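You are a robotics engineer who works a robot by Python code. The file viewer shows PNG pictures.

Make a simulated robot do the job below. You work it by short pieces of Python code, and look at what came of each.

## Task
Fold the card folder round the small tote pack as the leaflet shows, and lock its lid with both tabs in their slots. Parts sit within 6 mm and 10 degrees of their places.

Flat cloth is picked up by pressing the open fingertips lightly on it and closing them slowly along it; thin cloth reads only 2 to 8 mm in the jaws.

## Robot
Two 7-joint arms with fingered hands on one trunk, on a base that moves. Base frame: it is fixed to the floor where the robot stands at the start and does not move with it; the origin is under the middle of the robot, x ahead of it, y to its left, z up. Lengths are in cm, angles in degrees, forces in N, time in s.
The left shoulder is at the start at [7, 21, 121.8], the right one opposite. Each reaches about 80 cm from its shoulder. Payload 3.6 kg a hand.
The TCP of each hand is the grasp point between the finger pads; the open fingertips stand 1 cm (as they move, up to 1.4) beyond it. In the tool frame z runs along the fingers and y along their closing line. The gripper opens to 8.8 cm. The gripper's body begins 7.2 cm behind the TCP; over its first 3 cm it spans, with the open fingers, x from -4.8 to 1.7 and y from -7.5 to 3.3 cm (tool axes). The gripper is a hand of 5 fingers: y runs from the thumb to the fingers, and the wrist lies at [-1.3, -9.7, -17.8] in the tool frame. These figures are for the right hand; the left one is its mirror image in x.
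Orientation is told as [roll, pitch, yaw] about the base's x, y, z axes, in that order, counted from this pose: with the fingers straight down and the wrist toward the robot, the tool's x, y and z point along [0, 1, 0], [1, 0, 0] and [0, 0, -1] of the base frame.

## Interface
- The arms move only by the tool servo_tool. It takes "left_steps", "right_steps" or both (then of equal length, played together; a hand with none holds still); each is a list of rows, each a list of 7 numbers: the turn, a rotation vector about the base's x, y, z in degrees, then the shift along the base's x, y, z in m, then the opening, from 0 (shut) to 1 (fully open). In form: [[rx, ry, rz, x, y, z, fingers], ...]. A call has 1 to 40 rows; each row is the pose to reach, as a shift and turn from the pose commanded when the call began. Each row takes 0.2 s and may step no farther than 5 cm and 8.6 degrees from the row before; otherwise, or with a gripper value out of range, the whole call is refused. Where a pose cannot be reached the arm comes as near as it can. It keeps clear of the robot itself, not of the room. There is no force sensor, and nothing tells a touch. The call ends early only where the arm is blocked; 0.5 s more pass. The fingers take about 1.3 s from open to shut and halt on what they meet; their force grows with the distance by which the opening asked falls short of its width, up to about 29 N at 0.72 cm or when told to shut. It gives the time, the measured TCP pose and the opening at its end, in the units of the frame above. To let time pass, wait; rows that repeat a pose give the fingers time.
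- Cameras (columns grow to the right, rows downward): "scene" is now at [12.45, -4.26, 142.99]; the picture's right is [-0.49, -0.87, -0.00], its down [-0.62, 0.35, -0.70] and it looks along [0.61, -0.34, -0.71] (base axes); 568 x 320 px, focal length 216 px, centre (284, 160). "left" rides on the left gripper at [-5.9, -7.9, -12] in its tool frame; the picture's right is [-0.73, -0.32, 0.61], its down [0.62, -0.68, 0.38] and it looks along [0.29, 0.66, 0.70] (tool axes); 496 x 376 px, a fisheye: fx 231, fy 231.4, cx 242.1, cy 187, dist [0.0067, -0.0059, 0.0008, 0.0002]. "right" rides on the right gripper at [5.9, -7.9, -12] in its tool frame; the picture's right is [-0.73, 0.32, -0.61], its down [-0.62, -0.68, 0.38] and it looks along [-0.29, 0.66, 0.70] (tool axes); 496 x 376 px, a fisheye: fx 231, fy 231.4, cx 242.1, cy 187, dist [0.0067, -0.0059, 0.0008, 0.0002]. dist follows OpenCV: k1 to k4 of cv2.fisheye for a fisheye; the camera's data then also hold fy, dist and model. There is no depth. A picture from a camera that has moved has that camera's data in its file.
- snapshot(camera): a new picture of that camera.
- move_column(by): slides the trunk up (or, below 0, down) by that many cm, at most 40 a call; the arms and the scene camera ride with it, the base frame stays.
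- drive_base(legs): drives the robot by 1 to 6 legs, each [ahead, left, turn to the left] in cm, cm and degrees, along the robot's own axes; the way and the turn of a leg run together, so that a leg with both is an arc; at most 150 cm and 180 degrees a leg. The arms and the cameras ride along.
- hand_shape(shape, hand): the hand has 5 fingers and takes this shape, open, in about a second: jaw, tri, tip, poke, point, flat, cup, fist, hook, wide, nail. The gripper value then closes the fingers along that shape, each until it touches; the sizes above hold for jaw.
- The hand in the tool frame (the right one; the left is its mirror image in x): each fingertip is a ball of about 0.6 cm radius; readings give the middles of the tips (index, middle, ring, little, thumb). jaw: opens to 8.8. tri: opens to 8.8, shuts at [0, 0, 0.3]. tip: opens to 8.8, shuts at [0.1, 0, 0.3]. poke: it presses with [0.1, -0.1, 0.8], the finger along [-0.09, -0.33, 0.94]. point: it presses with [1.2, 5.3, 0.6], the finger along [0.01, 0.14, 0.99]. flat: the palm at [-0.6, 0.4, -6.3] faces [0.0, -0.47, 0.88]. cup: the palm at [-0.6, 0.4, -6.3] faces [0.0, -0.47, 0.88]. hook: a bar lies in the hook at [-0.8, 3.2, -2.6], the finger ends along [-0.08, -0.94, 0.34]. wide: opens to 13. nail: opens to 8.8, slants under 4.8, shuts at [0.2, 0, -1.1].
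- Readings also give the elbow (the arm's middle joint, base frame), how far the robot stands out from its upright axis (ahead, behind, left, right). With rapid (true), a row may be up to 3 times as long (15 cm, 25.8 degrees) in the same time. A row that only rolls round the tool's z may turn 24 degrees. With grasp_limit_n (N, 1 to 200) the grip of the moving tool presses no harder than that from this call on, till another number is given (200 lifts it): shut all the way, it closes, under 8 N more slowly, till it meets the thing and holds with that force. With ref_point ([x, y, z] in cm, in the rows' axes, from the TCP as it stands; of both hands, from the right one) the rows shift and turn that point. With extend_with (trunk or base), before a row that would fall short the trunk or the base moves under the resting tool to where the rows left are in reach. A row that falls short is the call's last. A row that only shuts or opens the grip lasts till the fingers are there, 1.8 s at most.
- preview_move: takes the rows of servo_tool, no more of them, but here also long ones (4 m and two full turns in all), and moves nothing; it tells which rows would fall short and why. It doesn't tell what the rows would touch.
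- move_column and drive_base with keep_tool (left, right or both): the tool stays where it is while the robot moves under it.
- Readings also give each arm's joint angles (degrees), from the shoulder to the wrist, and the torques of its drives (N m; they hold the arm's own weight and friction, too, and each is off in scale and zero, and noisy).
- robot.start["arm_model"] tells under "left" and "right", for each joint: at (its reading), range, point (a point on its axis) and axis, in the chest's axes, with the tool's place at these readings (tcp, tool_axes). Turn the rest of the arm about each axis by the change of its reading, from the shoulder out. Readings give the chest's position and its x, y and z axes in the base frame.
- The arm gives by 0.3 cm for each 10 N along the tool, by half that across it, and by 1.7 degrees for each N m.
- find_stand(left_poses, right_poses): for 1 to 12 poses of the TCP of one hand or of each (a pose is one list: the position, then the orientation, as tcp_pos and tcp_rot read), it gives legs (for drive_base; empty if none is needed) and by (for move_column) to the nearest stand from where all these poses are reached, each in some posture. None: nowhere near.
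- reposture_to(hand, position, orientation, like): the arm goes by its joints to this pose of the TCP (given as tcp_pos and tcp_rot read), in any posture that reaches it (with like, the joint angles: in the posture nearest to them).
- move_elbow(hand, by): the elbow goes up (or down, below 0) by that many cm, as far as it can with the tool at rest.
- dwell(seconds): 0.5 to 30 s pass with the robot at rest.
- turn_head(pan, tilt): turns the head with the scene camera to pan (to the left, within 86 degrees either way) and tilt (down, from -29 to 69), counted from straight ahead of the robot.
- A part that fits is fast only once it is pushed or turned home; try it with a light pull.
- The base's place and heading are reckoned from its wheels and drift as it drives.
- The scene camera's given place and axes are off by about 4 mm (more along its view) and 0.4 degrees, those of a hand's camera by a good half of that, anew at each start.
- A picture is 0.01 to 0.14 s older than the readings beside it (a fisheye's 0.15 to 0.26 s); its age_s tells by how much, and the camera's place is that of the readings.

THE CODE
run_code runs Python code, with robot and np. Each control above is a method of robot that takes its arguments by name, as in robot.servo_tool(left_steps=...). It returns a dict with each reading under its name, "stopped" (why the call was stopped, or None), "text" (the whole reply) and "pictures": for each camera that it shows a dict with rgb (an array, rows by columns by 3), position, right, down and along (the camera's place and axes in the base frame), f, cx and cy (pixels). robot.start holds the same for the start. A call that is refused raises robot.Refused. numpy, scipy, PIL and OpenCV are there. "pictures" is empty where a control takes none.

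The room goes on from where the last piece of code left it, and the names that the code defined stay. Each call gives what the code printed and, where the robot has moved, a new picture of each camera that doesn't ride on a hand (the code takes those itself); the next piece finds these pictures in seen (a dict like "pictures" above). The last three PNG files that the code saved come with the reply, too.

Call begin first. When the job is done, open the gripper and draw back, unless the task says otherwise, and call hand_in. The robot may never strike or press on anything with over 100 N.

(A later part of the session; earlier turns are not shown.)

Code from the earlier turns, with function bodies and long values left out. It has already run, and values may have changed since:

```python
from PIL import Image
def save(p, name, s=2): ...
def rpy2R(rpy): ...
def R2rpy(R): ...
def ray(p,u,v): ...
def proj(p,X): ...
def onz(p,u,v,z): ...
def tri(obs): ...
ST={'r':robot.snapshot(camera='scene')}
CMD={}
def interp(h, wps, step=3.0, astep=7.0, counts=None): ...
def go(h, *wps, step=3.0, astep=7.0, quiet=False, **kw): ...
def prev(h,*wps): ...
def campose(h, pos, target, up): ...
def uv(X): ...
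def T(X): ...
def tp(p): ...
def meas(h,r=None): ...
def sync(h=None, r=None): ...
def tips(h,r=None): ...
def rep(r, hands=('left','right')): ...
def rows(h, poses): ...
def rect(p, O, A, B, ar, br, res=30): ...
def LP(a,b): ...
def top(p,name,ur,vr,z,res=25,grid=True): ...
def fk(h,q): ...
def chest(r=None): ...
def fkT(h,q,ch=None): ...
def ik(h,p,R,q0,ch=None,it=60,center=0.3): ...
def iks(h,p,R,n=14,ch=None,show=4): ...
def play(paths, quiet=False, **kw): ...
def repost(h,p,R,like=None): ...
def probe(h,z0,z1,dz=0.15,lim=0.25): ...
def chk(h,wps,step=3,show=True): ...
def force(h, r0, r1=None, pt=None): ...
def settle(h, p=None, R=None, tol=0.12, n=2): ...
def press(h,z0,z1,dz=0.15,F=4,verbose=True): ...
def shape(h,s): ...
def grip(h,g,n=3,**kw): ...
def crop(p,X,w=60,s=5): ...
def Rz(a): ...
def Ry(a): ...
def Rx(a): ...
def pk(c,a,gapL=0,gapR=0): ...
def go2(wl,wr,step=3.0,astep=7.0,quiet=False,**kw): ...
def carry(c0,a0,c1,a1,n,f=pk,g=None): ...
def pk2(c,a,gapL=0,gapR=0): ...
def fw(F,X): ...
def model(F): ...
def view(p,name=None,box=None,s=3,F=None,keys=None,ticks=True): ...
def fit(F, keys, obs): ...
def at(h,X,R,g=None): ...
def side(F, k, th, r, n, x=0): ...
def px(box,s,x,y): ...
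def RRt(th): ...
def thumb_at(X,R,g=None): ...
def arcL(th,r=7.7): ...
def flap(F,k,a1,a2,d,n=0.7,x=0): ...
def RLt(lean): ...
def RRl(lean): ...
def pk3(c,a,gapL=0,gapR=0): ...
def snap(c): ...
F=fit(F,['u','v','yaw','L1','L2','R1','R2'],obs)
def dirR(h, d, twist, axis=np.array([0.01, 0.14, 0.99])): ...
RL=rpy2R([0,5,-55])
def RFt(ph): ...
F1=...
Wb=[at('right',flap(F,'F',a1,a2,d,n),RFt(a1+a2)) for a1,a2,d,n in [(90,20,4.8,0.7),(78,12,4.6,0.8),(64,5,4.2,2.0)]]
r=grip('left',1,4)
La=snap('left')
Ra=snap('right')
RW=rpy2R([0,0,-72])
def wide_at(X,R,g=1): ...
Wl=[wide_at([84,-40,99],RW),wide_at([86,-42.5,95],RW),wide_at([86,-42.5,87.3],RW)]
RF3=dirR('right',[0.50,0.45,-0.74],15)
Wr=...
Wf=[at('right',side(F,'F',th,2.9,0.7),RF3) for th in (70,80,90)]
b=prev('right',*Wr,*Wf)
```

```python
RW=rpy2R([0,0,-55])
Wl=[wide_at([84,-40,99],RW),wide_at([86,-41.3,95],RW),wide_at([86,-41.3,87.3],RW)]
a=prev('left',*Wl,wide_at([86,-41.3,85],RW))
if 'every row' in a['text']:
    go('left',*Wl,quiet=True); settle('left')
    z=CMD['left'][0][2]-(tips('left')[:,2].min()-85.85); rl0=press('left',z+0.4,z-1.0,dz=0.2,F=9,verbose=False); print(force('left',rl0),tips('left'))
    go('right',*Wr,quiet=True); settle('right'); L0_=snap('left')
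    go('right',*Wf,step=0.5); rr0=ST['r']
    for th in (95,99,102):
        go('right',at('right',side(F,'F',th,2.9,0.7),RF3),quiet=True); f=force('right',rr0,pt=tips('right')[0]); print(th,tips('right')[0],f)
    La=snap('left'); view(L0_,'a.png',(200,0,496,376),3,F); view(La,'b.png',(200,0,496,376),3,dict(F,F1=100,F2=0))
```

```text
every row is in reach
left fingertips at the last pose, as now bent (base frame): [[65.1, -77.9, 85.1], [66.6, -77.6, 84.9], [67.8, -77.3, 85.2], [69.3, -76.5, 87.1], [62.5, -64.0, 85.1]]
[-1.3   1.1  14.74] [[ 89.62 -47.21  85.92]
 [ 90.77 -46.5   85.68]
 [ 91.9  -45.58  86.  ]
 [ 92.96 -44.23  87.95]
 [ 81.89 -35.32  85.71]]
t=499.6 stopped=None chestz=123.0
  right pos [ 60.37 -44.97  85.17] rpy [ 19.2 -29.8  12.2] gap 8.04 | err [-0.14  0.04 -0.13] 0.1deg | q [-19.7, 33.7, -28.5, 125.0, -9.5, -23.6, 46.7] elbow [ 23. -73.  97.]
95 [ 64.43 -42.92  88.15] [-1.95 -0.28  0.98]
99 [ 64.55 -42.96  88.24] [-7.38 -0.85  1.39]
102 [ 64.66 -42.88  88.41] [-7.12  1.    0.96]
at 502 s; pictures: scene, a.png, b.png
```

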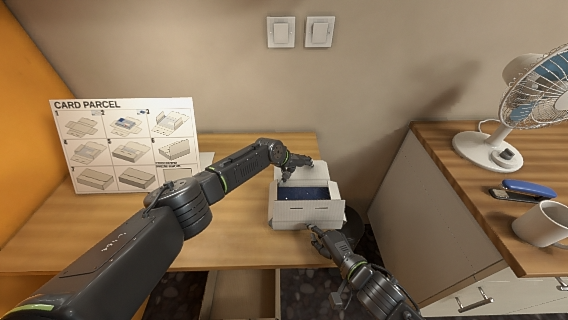

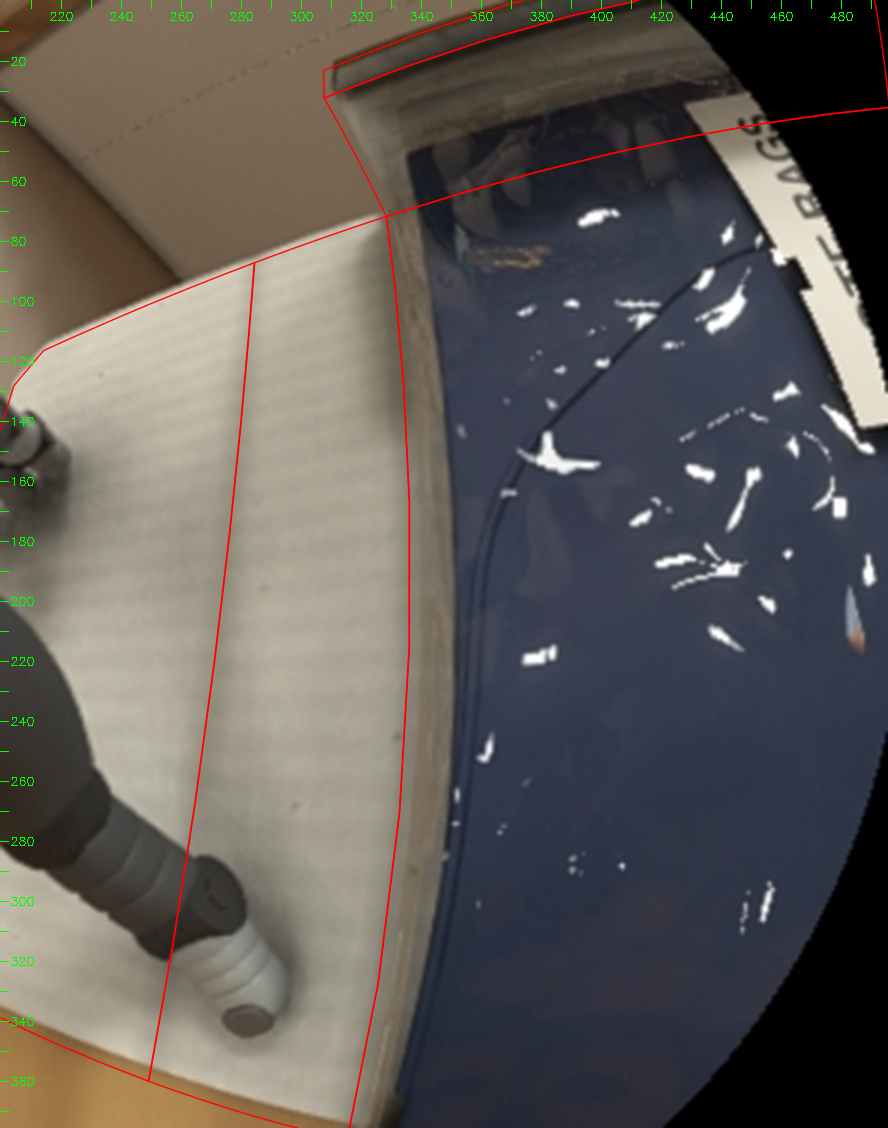

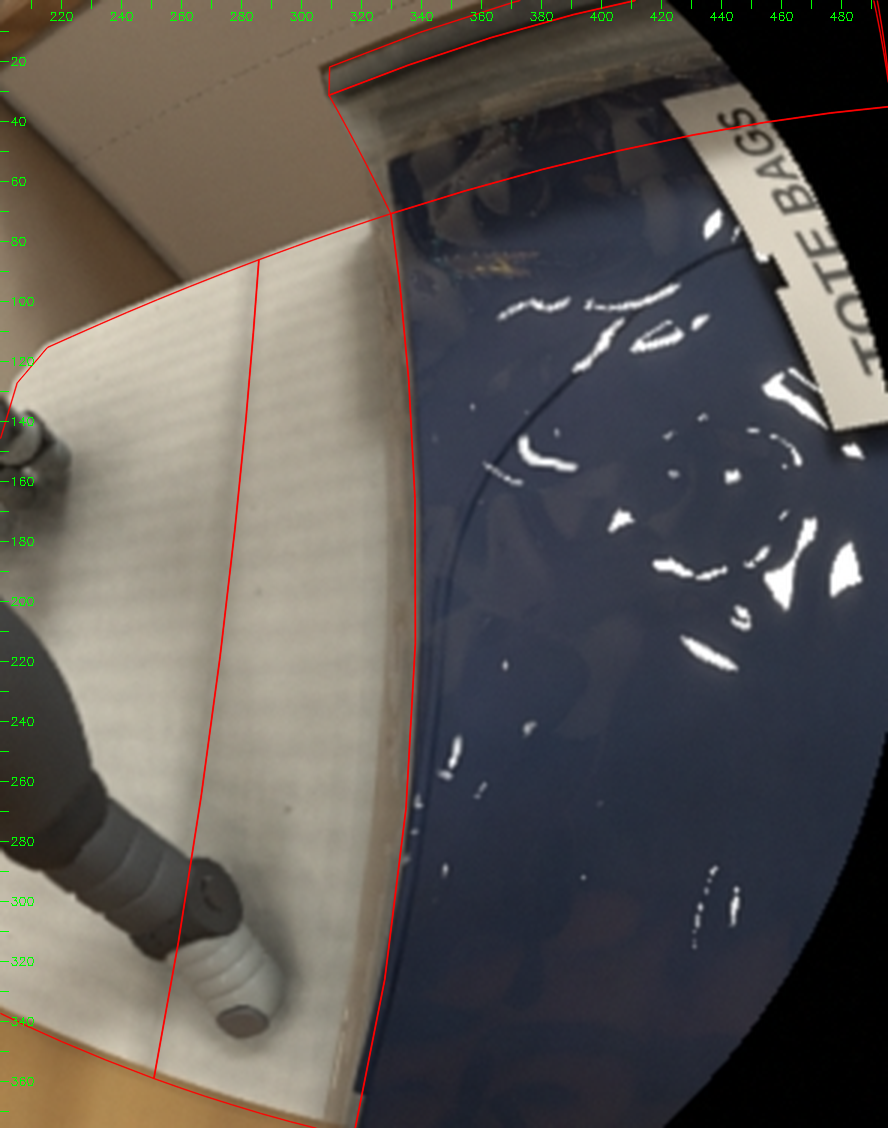

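```python
go('right',at('right',side(F,'F',85,2.9,0.7),RF3),at('right',side(F,'F',66,3.0,2.0),RF3),step=0.6,quiet=True)
F.update(u=72.65,F1=70,F2=0)
def hold_pose(F,yth,zth,tilt,x=3.3,yaw=-90):
    # left hand, wide: thumb tip centre at folder (x,yth,zth); fingers raised by tilt degrees
    R=Rz(F['yaw'])@rpy2R([0,-tilt,yaw]); return (fw(F,[x,yth,zth])-R@[0.05,-7.08,-1.3],R,1)
W=[wide_at([86,-41.3,97],RW),hold_pose(F,11.5,11,10),hold_pose(F,11.5,6.2,10)]
a=prev('left',*W,hold_pose(F,6.4,5.3,10),hold_pose(F,7.1,4.1,0))
if 'every row' in a['text']:
    go('left',*W,quiet=True); settle('left'); print(tips('left')-fw(F,[0,0,0]))
    La=snap('left'); view(La,'left.png',None,2,F); view(snap('scene'),'a.png',(240,150,370,260),8,F)
```

```text
every row is in reach
left fingertips at the last pose, as now bent (base frame): [[50.8, -74.8, 89.2], [52.1, -75.3, 89.0], [53.4, -75.8, 89.3], [55.1, -76.0, 91.2], [56.5, -61.8, 89.2]]
[[ 2.81 -2.38  8.81]
 [ 4.18 -2.31  8.61]
 [ 5.62 -2.33  8.89]
 [ 7.25 -1.53 10.73]
 [ 3.29 11.62  6.29]]
at 509 s; pictures: scene, left.png, a.png
```

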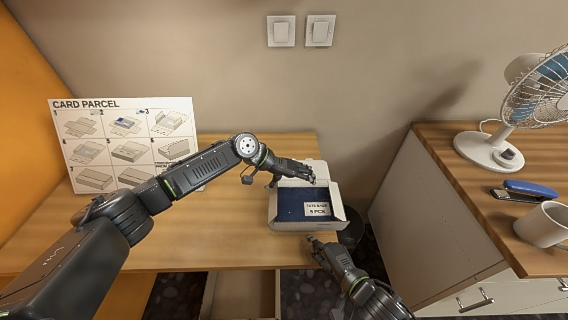

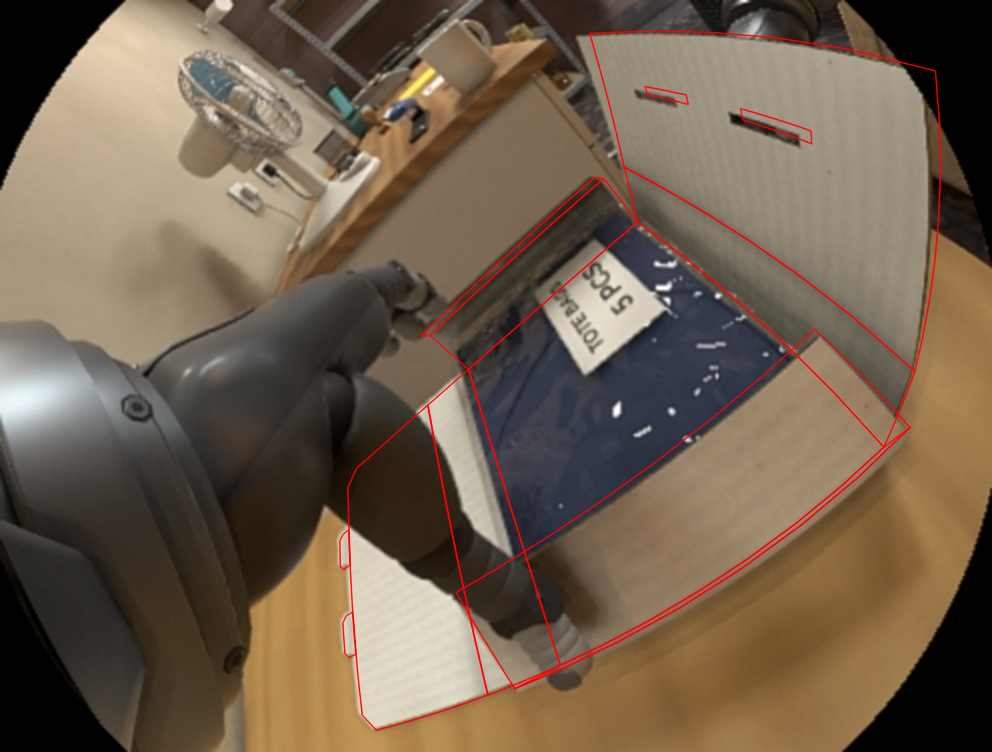

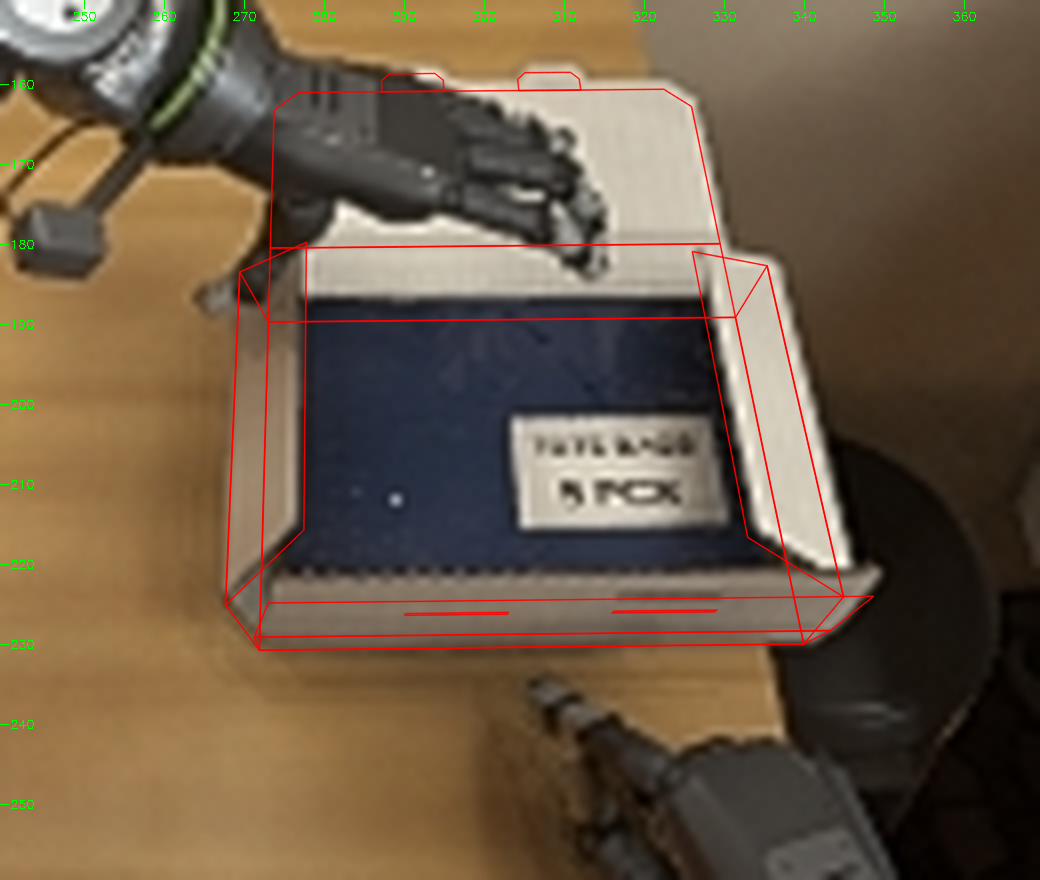

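```python
RS=RRl(32)
def right_to_side():
    go('right',at('right',[59.5,-56,89],RF3),at('right',[64,-60,92],RS),at('right',fw(F,[-3,-13,7]),RS),at('right',fw(F,[-3,-11.2,6.0]),RS),quiet=True); settle('right')
def both_down():
    L=[hold_pose(F,y,z,14) for y,z in [(10.2,6.1),(8.8,5.7),(7.8,5.1),(7.2,4.4)]]
    Rr=[at('right',fw(F,[-3,y,z]),RS) for y,z in [(-10.0,5.9),(-8.7,5.6),(-7.7,5.0),(-7.1,4.3)]]
    go2(L,Rr,step=0.5,quiet=True)
    go('left',hold_pose(F,7.1,4.15,0),astep=3,quiet=True)
right_to_side(); both_down()
print(tips('left')-fw(F,[0,0,0]))
F1=dict(F,L1=92,L2=90,R1=92,R2=90,F1=72,F2=2)
La=snap('left'); view(La,'left.png',None,2,F1); view(snap('right'),'right.png',None,2,F1); view(snap('scene'),'a.png',(240,150,370,260),8)
```

```text
TROUBLE None ['right hand out of reach, approached as far as the arm can: row 8 (row 8: joint 1, 2 at its end (1 is at the shoulder); short by 0.5 cm and 0.0 degrees)']
t=516.0 stopped=None chestz=122.7
  left pos [ 75.9  -42.13  91.18] rpy [ -0.  -14.1 -89.8] gap 12.99 | err [0.   0.84 1.15] 0.1deg | q [57.5, 18.6, -67.6, 72.6, 97.2, -54.6, -54.9] elbow [ 55.  -8. 108.]
  right pos [ 65.35 -54.05  89.52] rpy [ 30.4 -11.5  18.9] gap 0.0 | err [ 0.02 -1.38  1.52] 0.3deg | q [-66.2, 146.4, 1.4, 118.1, 111.3, 44.9, 21.7] elbow [ 54. -75. 130.]
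Traceback (most recent call last):
  File "code76", line 10, in <module>
    right_to_side(); both_down()
                     ~~~~~~~~~^^
  File "code76", line 8, in both_down
    go2(L,Rr,step=0.5,quiet=True)
    ~~~^^^^^^^^^^^^^^^^^^^^^^^^^^
  File "code28", line 12, in go2
    return play({'left':interp('left',wl,counts=ns)[0],'right':interp('right',wr,counts=ns)[0]},quiet=quiet,**kw)
  File "code18", line 14, in play
    raise RuntimeError('move did not finish')
RuntimeError: move did not finish
at 516 s; pictures: scene
```

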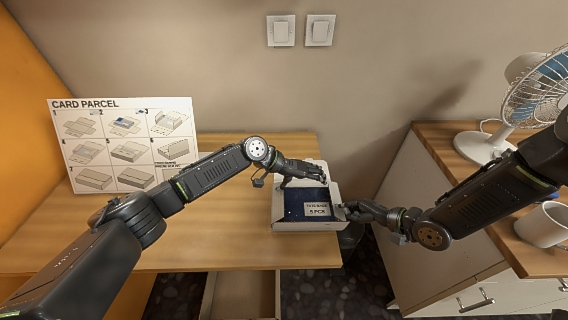

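```python
p=CMD['right'][0]
go('right',(p+[0,-2.5,2],None,None),(p+[4,-6,11],None,None),step=1.5)
o=iks('right',p+[4,-6,11],RS,n=10)
repost('right',p+[4,-6,11],RS,like=[60,62,-70,110,70,-35,30])
print(ST['r']['right_elbow'])
r=robot.move_elbow(hand='right',by=-6); rep(r,['right'])
```

```text
t=518.5 stopped=None chestz=122.9
  right pos [ 69.57 -60.17 100.6 ] rpy [ 30.4 -11.5  18.9] gap 0.0 | err [ 0.22 -0.13  0.08] 0.0deg | q [-39.8, 133.5, -3.7, 116.2, 74.9, 26.2, 57.9] elbow [ 45. -80. 137.]
   q [  8.  66. -12. 116.  90. -46.   9.] margin 28 elbow [ 34. -85. 110.] wrist [ 61. -74. 113.]
   q [ -40.  125.    2.  116. -118.  -18. -114.] margin 22 elbow [ 43. -82. 135.] wrist [ 61. -74. 113.]
   q [  10.   69.  -17.  116.  -88.   42. -171.] margin 1 elbow [ 34. -86. 112.] wrist [ 61. -74. 113.]
t=520.9 stopped=None chestz=122.4
  right pos [ 69.23 -60.16 100.63] rpy [ 30.  -11.7  19.2] gap 0.0 | err [-0.12 -0.11  0.11] 0.4deg | q [34.4, 80.1, -47.2, 117.0, 100.7, -29.5, 7.3] elbow [ 35. -87. 118.]
[-0.96, -93.86, 117.5]
t=522.3 stopped=None chestz=122.8
  right pos [ 69.29 -59.95 100.57] rpy [ 30.1 -11.6  18.9] gap 0.0 | err [-0.05  0.1   0.05] 0.2deg | q [9.5, 68.4, -15.0, 116.7, 90.8, -42.5, 9.4] elbow [ 34. -86. 112.]
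at 522 s; pictures: scene
```

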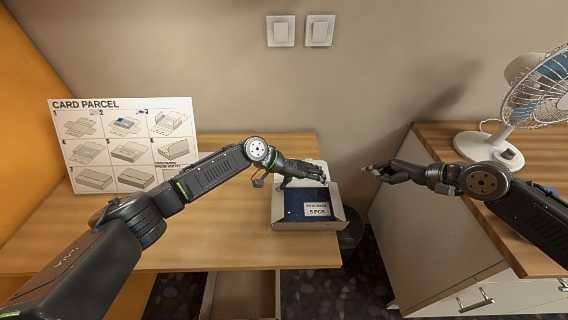

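```python
go('right',at('right',fw(F,[-3,-13,7]),RS),at('right',fw(F,[-3,-11.2,6.0]),RS)); settle('right')
L=[hold_pose(F,y,z,14) for y,z in [(8.1,5.4),(8.0,5.3),(7.7,5.0),(7.2,4.4)]]
Rr=[at('right',fw(F,[-3,y,z]),RS) for y,z in [(-10.0,5.9),(-8.7,5.6),(-7.7,5.0),(-7.1,4.3)]]
go2(L,Rr,step=0.5)
go('left',hold_pose(F,7.1,4.15,0),astep=3,quiet=True)
print(tips('left')-fw(F,[0,0,0]))
F1=dict(F,L1=92,L2=90,R1=92,R2=90,F1=72,F2=2)
La=snap('left'); view(La,'left.png',None,2,F1); view(snap('right'),'right.png',None,2,F1); view(snap('scene'),'a.png',(240,150,370,260),8);
```

```text
t=523.9 stopped=None chestz=122.8
  right pos [ 65.34 -56.78  89.76] rpy [ 30.1 -11.7  19. ] gap 0.0 | err [-0.   -0.01  0.06] 0.3deg | q [-3.1, 61.7, -20.8, 116.8, 78.3, -30.6, 6.5] elbow [ 31. -84. 107.]
t=526.8 stopped=None chestz=122.8
  left pos [ 75.99 -42.95  89.9 ] rpy [  0.  -14.  -89.8] gap 13.0 | err [ 0.09  0.02 -0.13] 0.1deg | q [56.8, 16.4, -67.7, 69.5, 96.8, -54.0, -56.5] elbow [ 56.  -9. 107.]
  right pos [ 65.3  -52.79  87.92] rpy [ 30.3 -11.1  18.9] gap 8.05 | err [-0.02 -0.12 -0.08] 0.4deg | q [-0.1, 53.7, -25.0, 117.1, 65.0, -34.0, 14.5] elbow [ 32. -81. 104.]
[[ 2.73 -7.    4.13]
 [ 4.33 -6.97  3.85]
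 [ 5.54 -6.96  4.2 ]
 [ 7.18 -6.49  6.14]
 [ 3.19  7.21  4.14]]
at 529 s; pictures: scene, left.png, right.png, a.png
```

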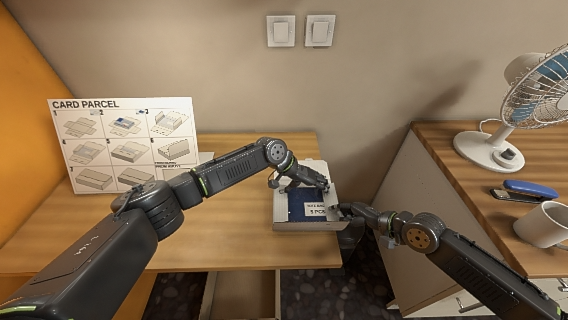

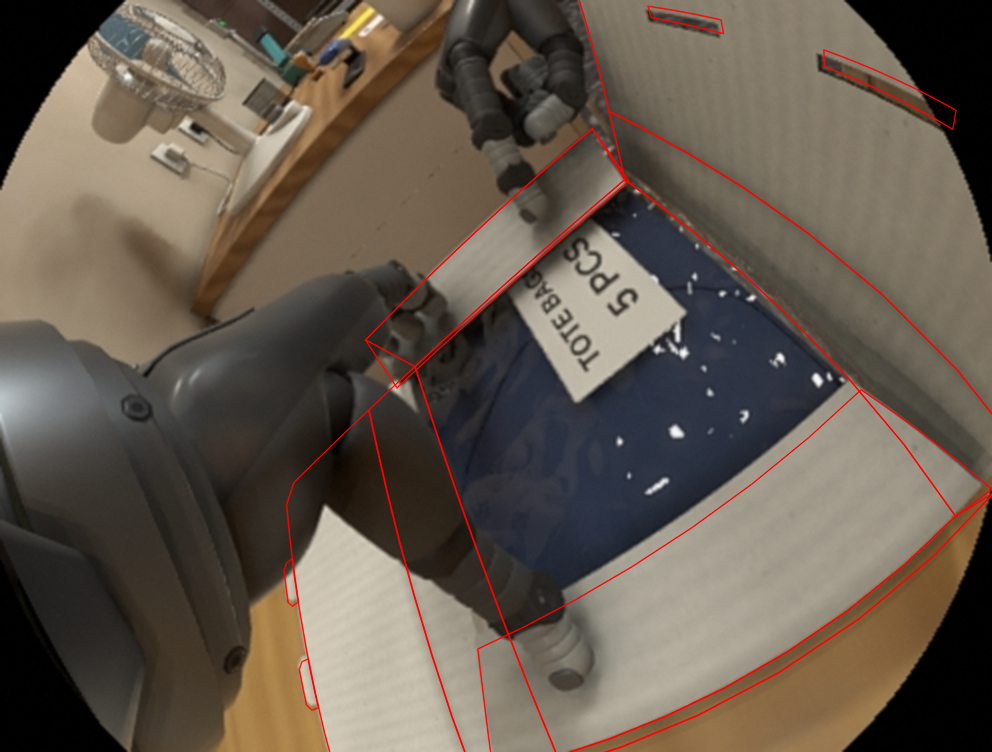

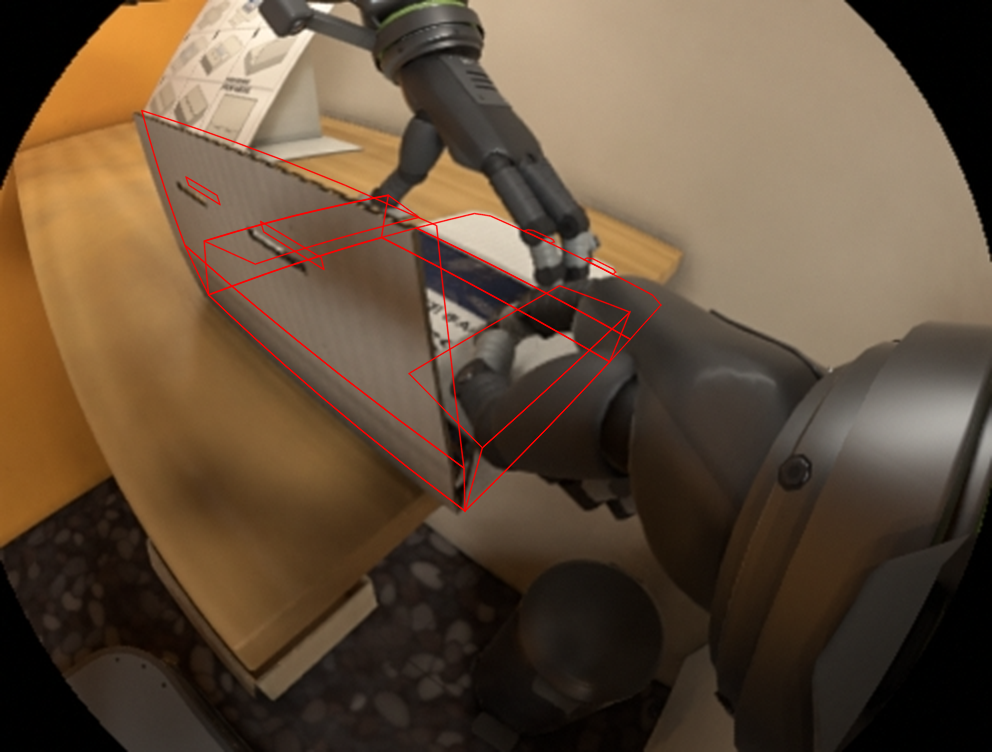

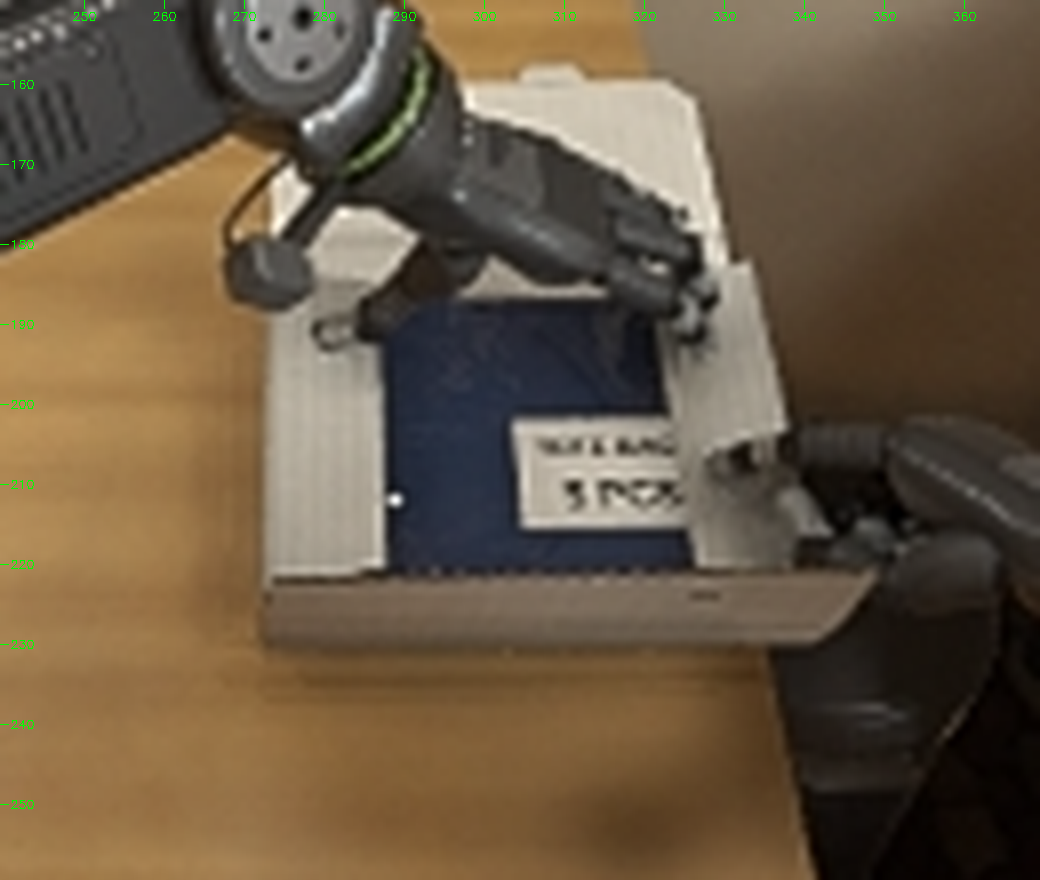

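```python
go('right',at('right',fw(F,[-3,-8.5,5.8]),RS),at('right',fw(F,[-3,-13,6]),RS),step=1.2,quiet=True)
z=CMD['left'][0][2]; rl0=press('left',z,z-0.8,dz=0.15,F=4)
def RFt(ph):
    t=np.clip((ph-80)/90,0,1); return dirR('right',[0.50-0.2*t,0.45-0.15*t,-0.74-0.16*t],15)
def to_front(a1=70,a2=2,y=-5.5):
    return [at('right',fw(F,[-8,-14,5]),RFt(0)),at('right',flap(F,'F',a1,a2,3.0,2.2,-13),RFt(0)),at('right',flap(F,'F',a1,a2,3.6,1.8,y),RFt(0))]
Wr=to_front()
Wf=[at('right',flap(F,'F',a1,a2,d,0.7,-5.5),RFt(a1+a2)) for a1,a2,d in [(72,4,3.7),(82,10,3.7),(90,17,3.8),(91,30,3.8),(91,45,3.7),(91,60,3.5),(91,75,3.3)]]
chk('right',Wr+Wf,show=False); b=prev('right',*Wr,*Wf)
if 'every row' in b['text']:
    go('right',*Wr); settle('right'); go('right',*Wf,step=0.6)
    F1=dict(F,L1=92,L2=94,R1=92,R2=94,F1=90,F2=76)
    La=snap('left'); view(La,'left.png',None,2,F1); view(snap('right'),'right.png',None,2,F1)
```

```text
cmd 87.88 tcp 88.00 F [-0.65  0.03  0.1 ] tipz [89.35 89.14 89.42 91.36 89.22]
cmd 87.73 tcp 87.79 F [-0.71  0.31  1.37] tipz [89.16 89.03 89.24 91.18 88.99]
cmd 87.58 tcp 87.71 F [-1.02  0.    2.97] tipz [89.09 88.96 89.17 91.11 89.03]
cmd 87.43 tcp 87.69 F [-0.71  0.09  5.05] tipz [89.08 88.95 89.16 91.11 88.89]
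every row is in reach
right fingertips at the last pose, as now bent (base frame): [[45.0, -70.8, 90.5], [38.0, -72.9, 93.2], [37.5, -74.2, 93.3], [37.4, -75.2, 93.4], [41.9, -70.6, 92.0]]
t=536.0 stopped=None chestz=122.9
  right pos [ 57.17 -50.54  88.66] rpy [ 19.2 -29.5  11.9] gap 0.0 | err [-0.04 -0.01 -0.17] 0.3deg | q [-37.1, 28.3, -5.8, 135.6, 29.3, -24.7, 6.2] elbow [ 15. -71.  99.]
t=542.4 stopped=None chestz=122.8
  right pos [ 64.3  -50.97  89.18] rpy [ 12.3 -15.1  15. ] gap 0.0 | err [ 0.35 -0.11  0.16] 0.5deg | q [-12.4, 25.8, -10.0, 131.3, 25.8, -58.3, 12.8] elbow [ 26. -70.  95.]
at 542 s; pictures: scene, left.png, right.png
```

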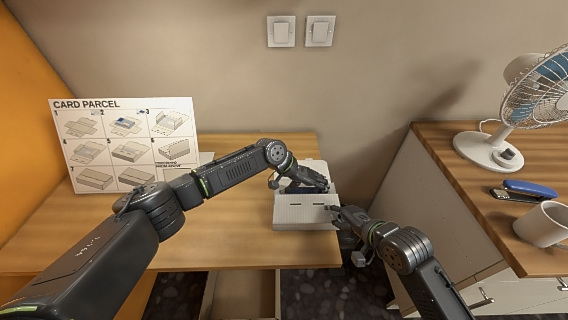

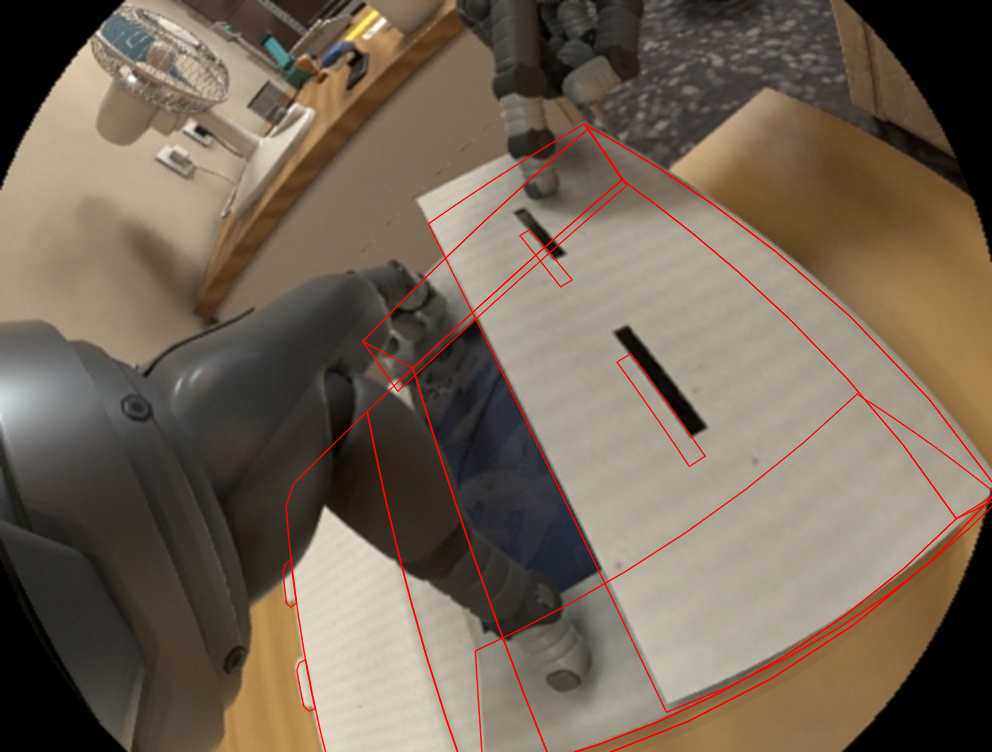

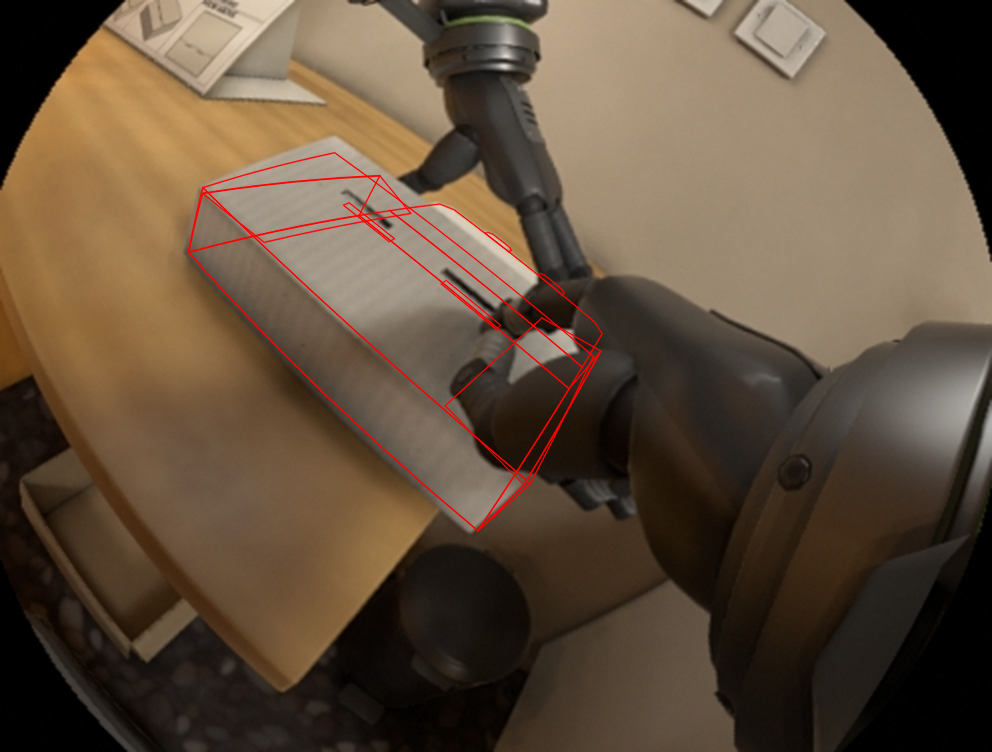

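```python
go('right',at('right',flap(F,'F',91,83,3.2,0.7,-5.5),RFt(180)),step=0.4,quiet=True)
z=CMD['right'][0][2]; rr0=press('right',z,z-1.3,dz=0.15,F=3.5)
print(tips('right')[0]-fw(F,[0,0,0]))
go('left',hold_pose(F,7.1,9,0),step=1.5,quiet=True)
F1=dict(F,L1=92,L2=90,R1=92,R2=90,F1=90,F2=90)
La=snap('left'); Ra=snap('right'); view(La,'left.png',None,3,F1); view(Ra,'right.png',(60,50,340,290),5,F1,['Fw','Ff','SL','SR']);
```

```text
cmd 88.49 tcp 88.58 F [-1.15 -0.38  0.61] tipz [90.01 92.88 92.97 93.1  91.51]
cmd 88.34 tcp 88.44 F [-1.93 -1.17  0.62] tipz [89.89 92.74 92.84 92.97 91.36]
cmd 88.19 tcp 88.35 F [-1.47 -0.12  0.14] tipz [89.94 92.65 92.75 92.88 91.27]
cmd 88.04 tcp 88.31 F [-2.21 -0.63  0.35] tipz [89.9  92.61 92.71 92.84 91.23]
cmd 87.89 tcp 88.15 F [-2.38 -0.49  0.65] tipz [89.74 92.45 92.55 92.68 91.07]
cmd 87.74 tcp 87.86 F [-1.72 -0.25  0.08] tipz [89.45 92.16 92.26 92.39 90.78]
cmd 87.59 tcp 87.90 F [-0.28  0.46  0.4 ] tipz [89.5  92.2  92.29 92.43 90.83]
cmd 87.44 tcp 87.73 F [-0.49  0.53  2.28] tipz [89.42 92.02 92.12 92.25 90.66]
[-3.89 -5.37  4.24]
at 550 s; pictures: scene, left.png, right.png
```

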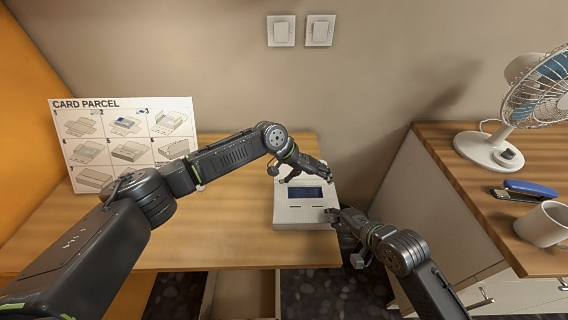

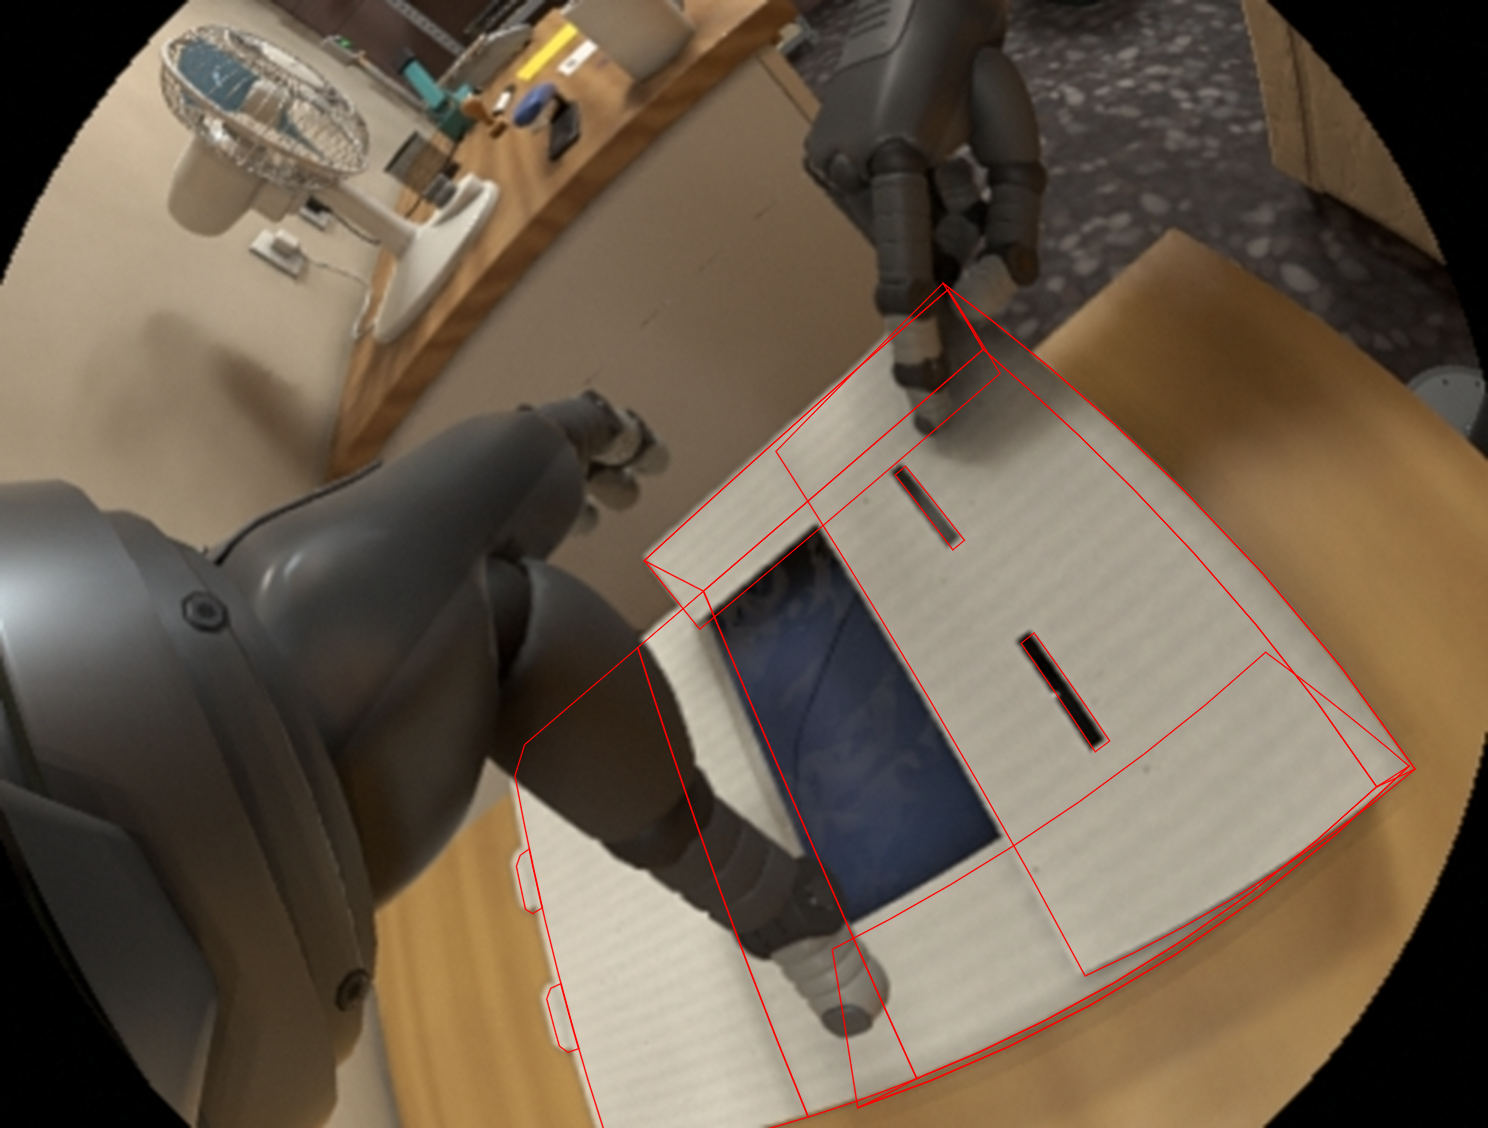

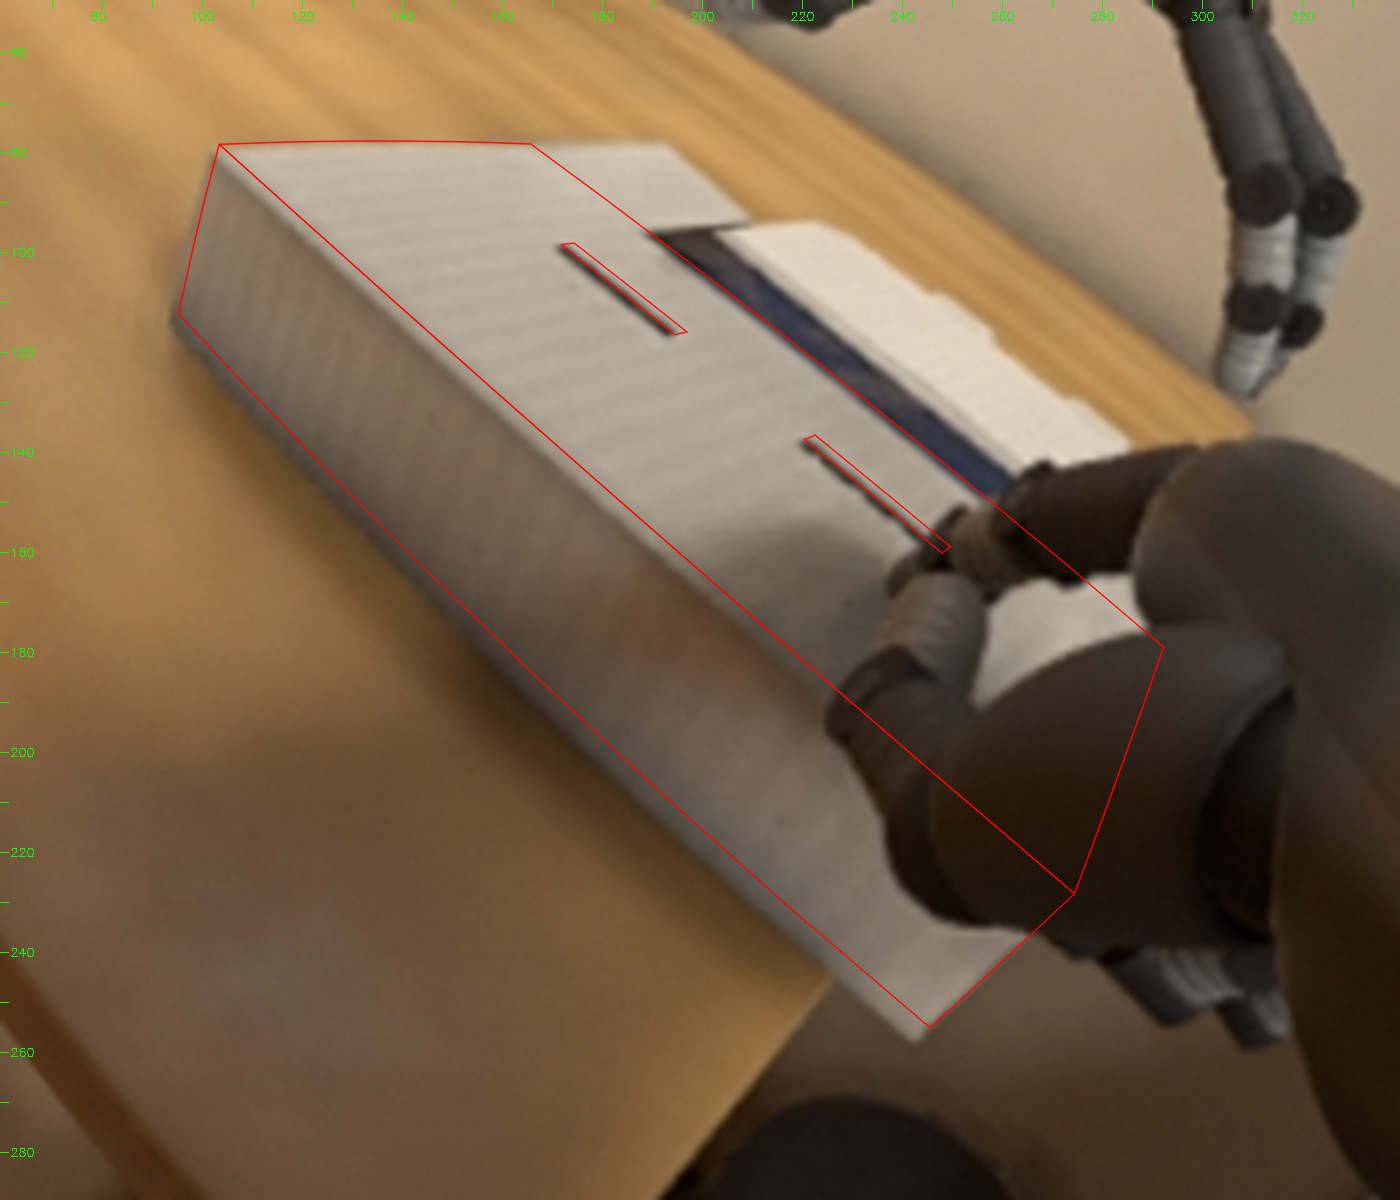

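```python
robot.dwell(seconds=10)
go('left',hold_pose(F,12,13,0,x=5),step=2,quiet=True)
Wb=[at('right',flap(F,'F',a1,a2,d,n,-5.5),RFt(a1+a2)) for a1,a2,d,n in [(88,80,3.3,0.7),(80,72,3.4,0.7),(72,64,3.5,0.9),(68,55,3.5,1.8)]]
go('right',*Wb,step=0.5,quiet=True)
F1=dict(F,L1=76,L2=64,R1=78,R2=68,F1=72,F2=66)
La=snap('left'); Ra=snap('right'); view(La,'left.png',None,3,F1); view(Ra,'right.png',None,2,F1,['Fw','Ff','SL','SR']);
```

```text
at 565 s; pictures: scene, left.png, right.png
```

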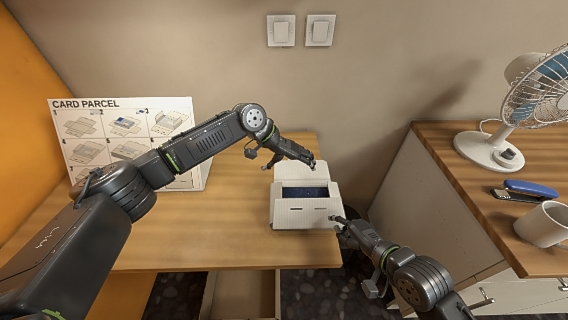

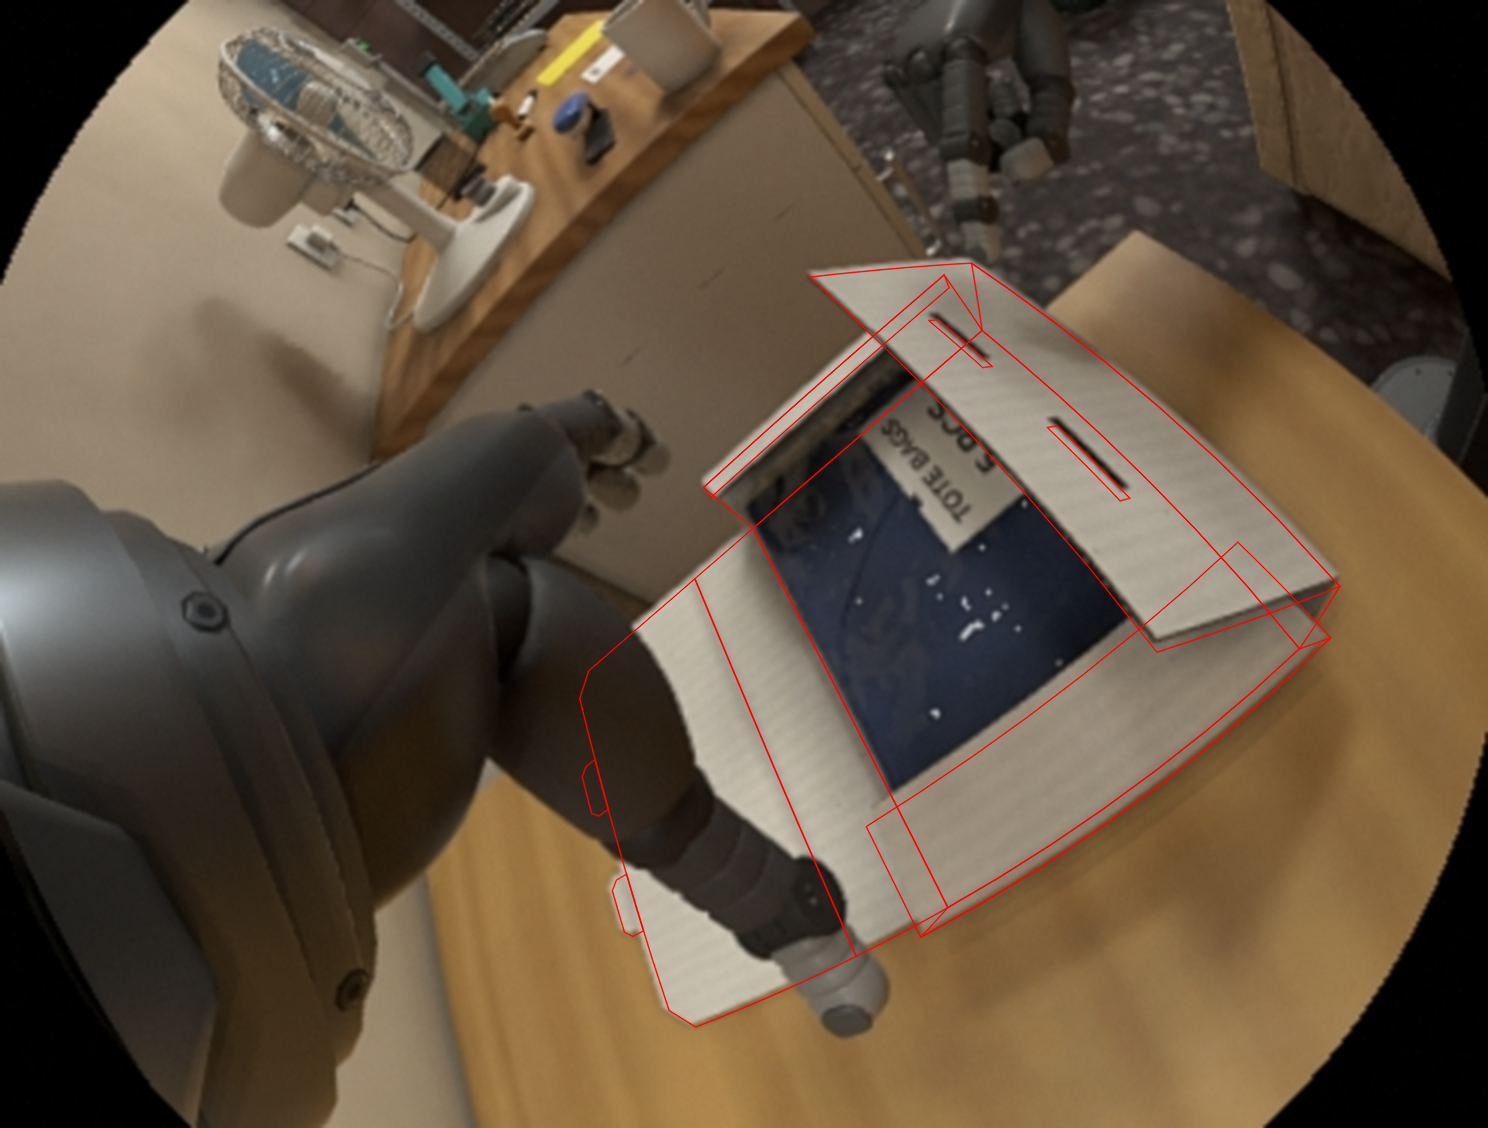

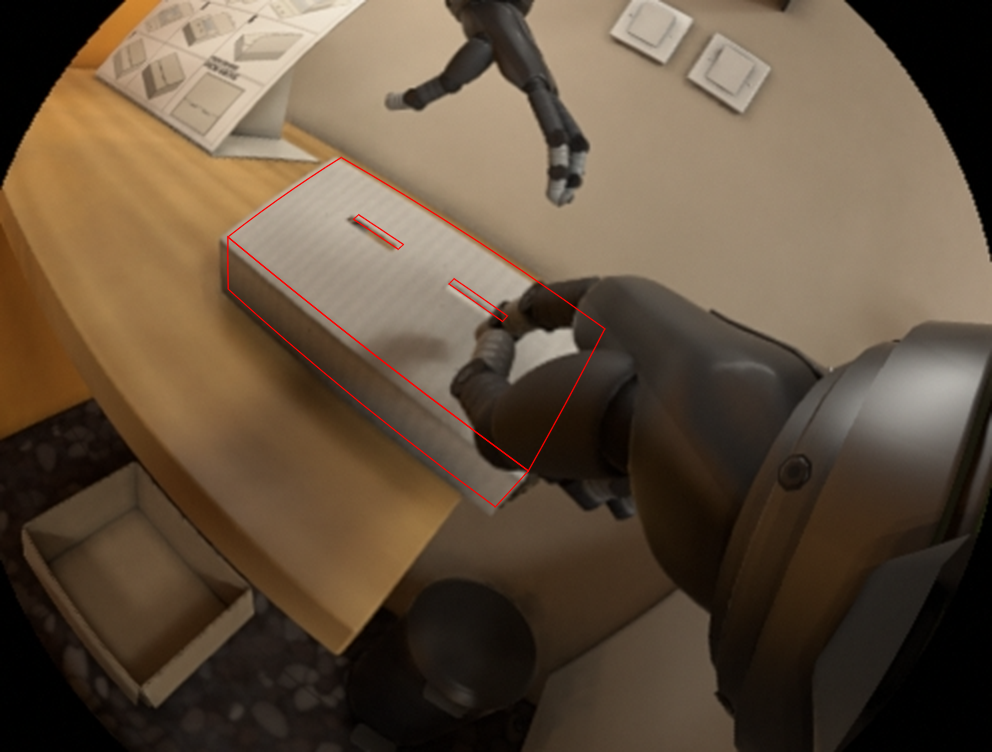

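```python
RC=RFt(160)
go('right',at('right',fw(F,[-6.5,-5.5,9.5]),RC),at('right',fw(F,[-4.8,-5.5,9.0]),RC),step=1,quiet=True); settle('right'); rr0=ST['r']
for x,z in [(-4.8,8.2),(-4.7,7.5),(-4.6,6.8),(-4.5,6.1),(-4.4,5.5),(-4.3,5.0),(-4.2,4.6)]:
    go('right',at('right',fw(F,[x,-5.5,z]),RC),step=0.4,quiet=True); f=force('right',rr0,pt=tips('right')[0]); print(tips('right')[0]-fw(F,[0,0,0]),f)
    if np.linalg.norm(f)>6: break
F1=dict(F,L1=92,L2=90,R1=92,R2=90,F1=90,F2=90)
La=snap('left'); view(La,'left.png',(180,60,480,360),4,F1);
```

```text
[-4.75 -5.42  8.33] [-2.55 -1.65  1.8 ]
[-4.58 -5.54  7.62] [-2.2  -1.82  2.29]
[-4.53 -5.45  7.23] [-1.92 -1.3   3.05]
[-4.32 -5.31  6.43] [0.42 0.   2.22]
[-4.19 -5.39  5.69] [-0.31 -0.43  2.74]
[-4.33 -5.4   5.18] [-0.89 -1.02  3.93]
[-4.25 -5.51  4.51] [-0.32 -1.21  2.44]
at 574 s; pictures: scene, left.png
```

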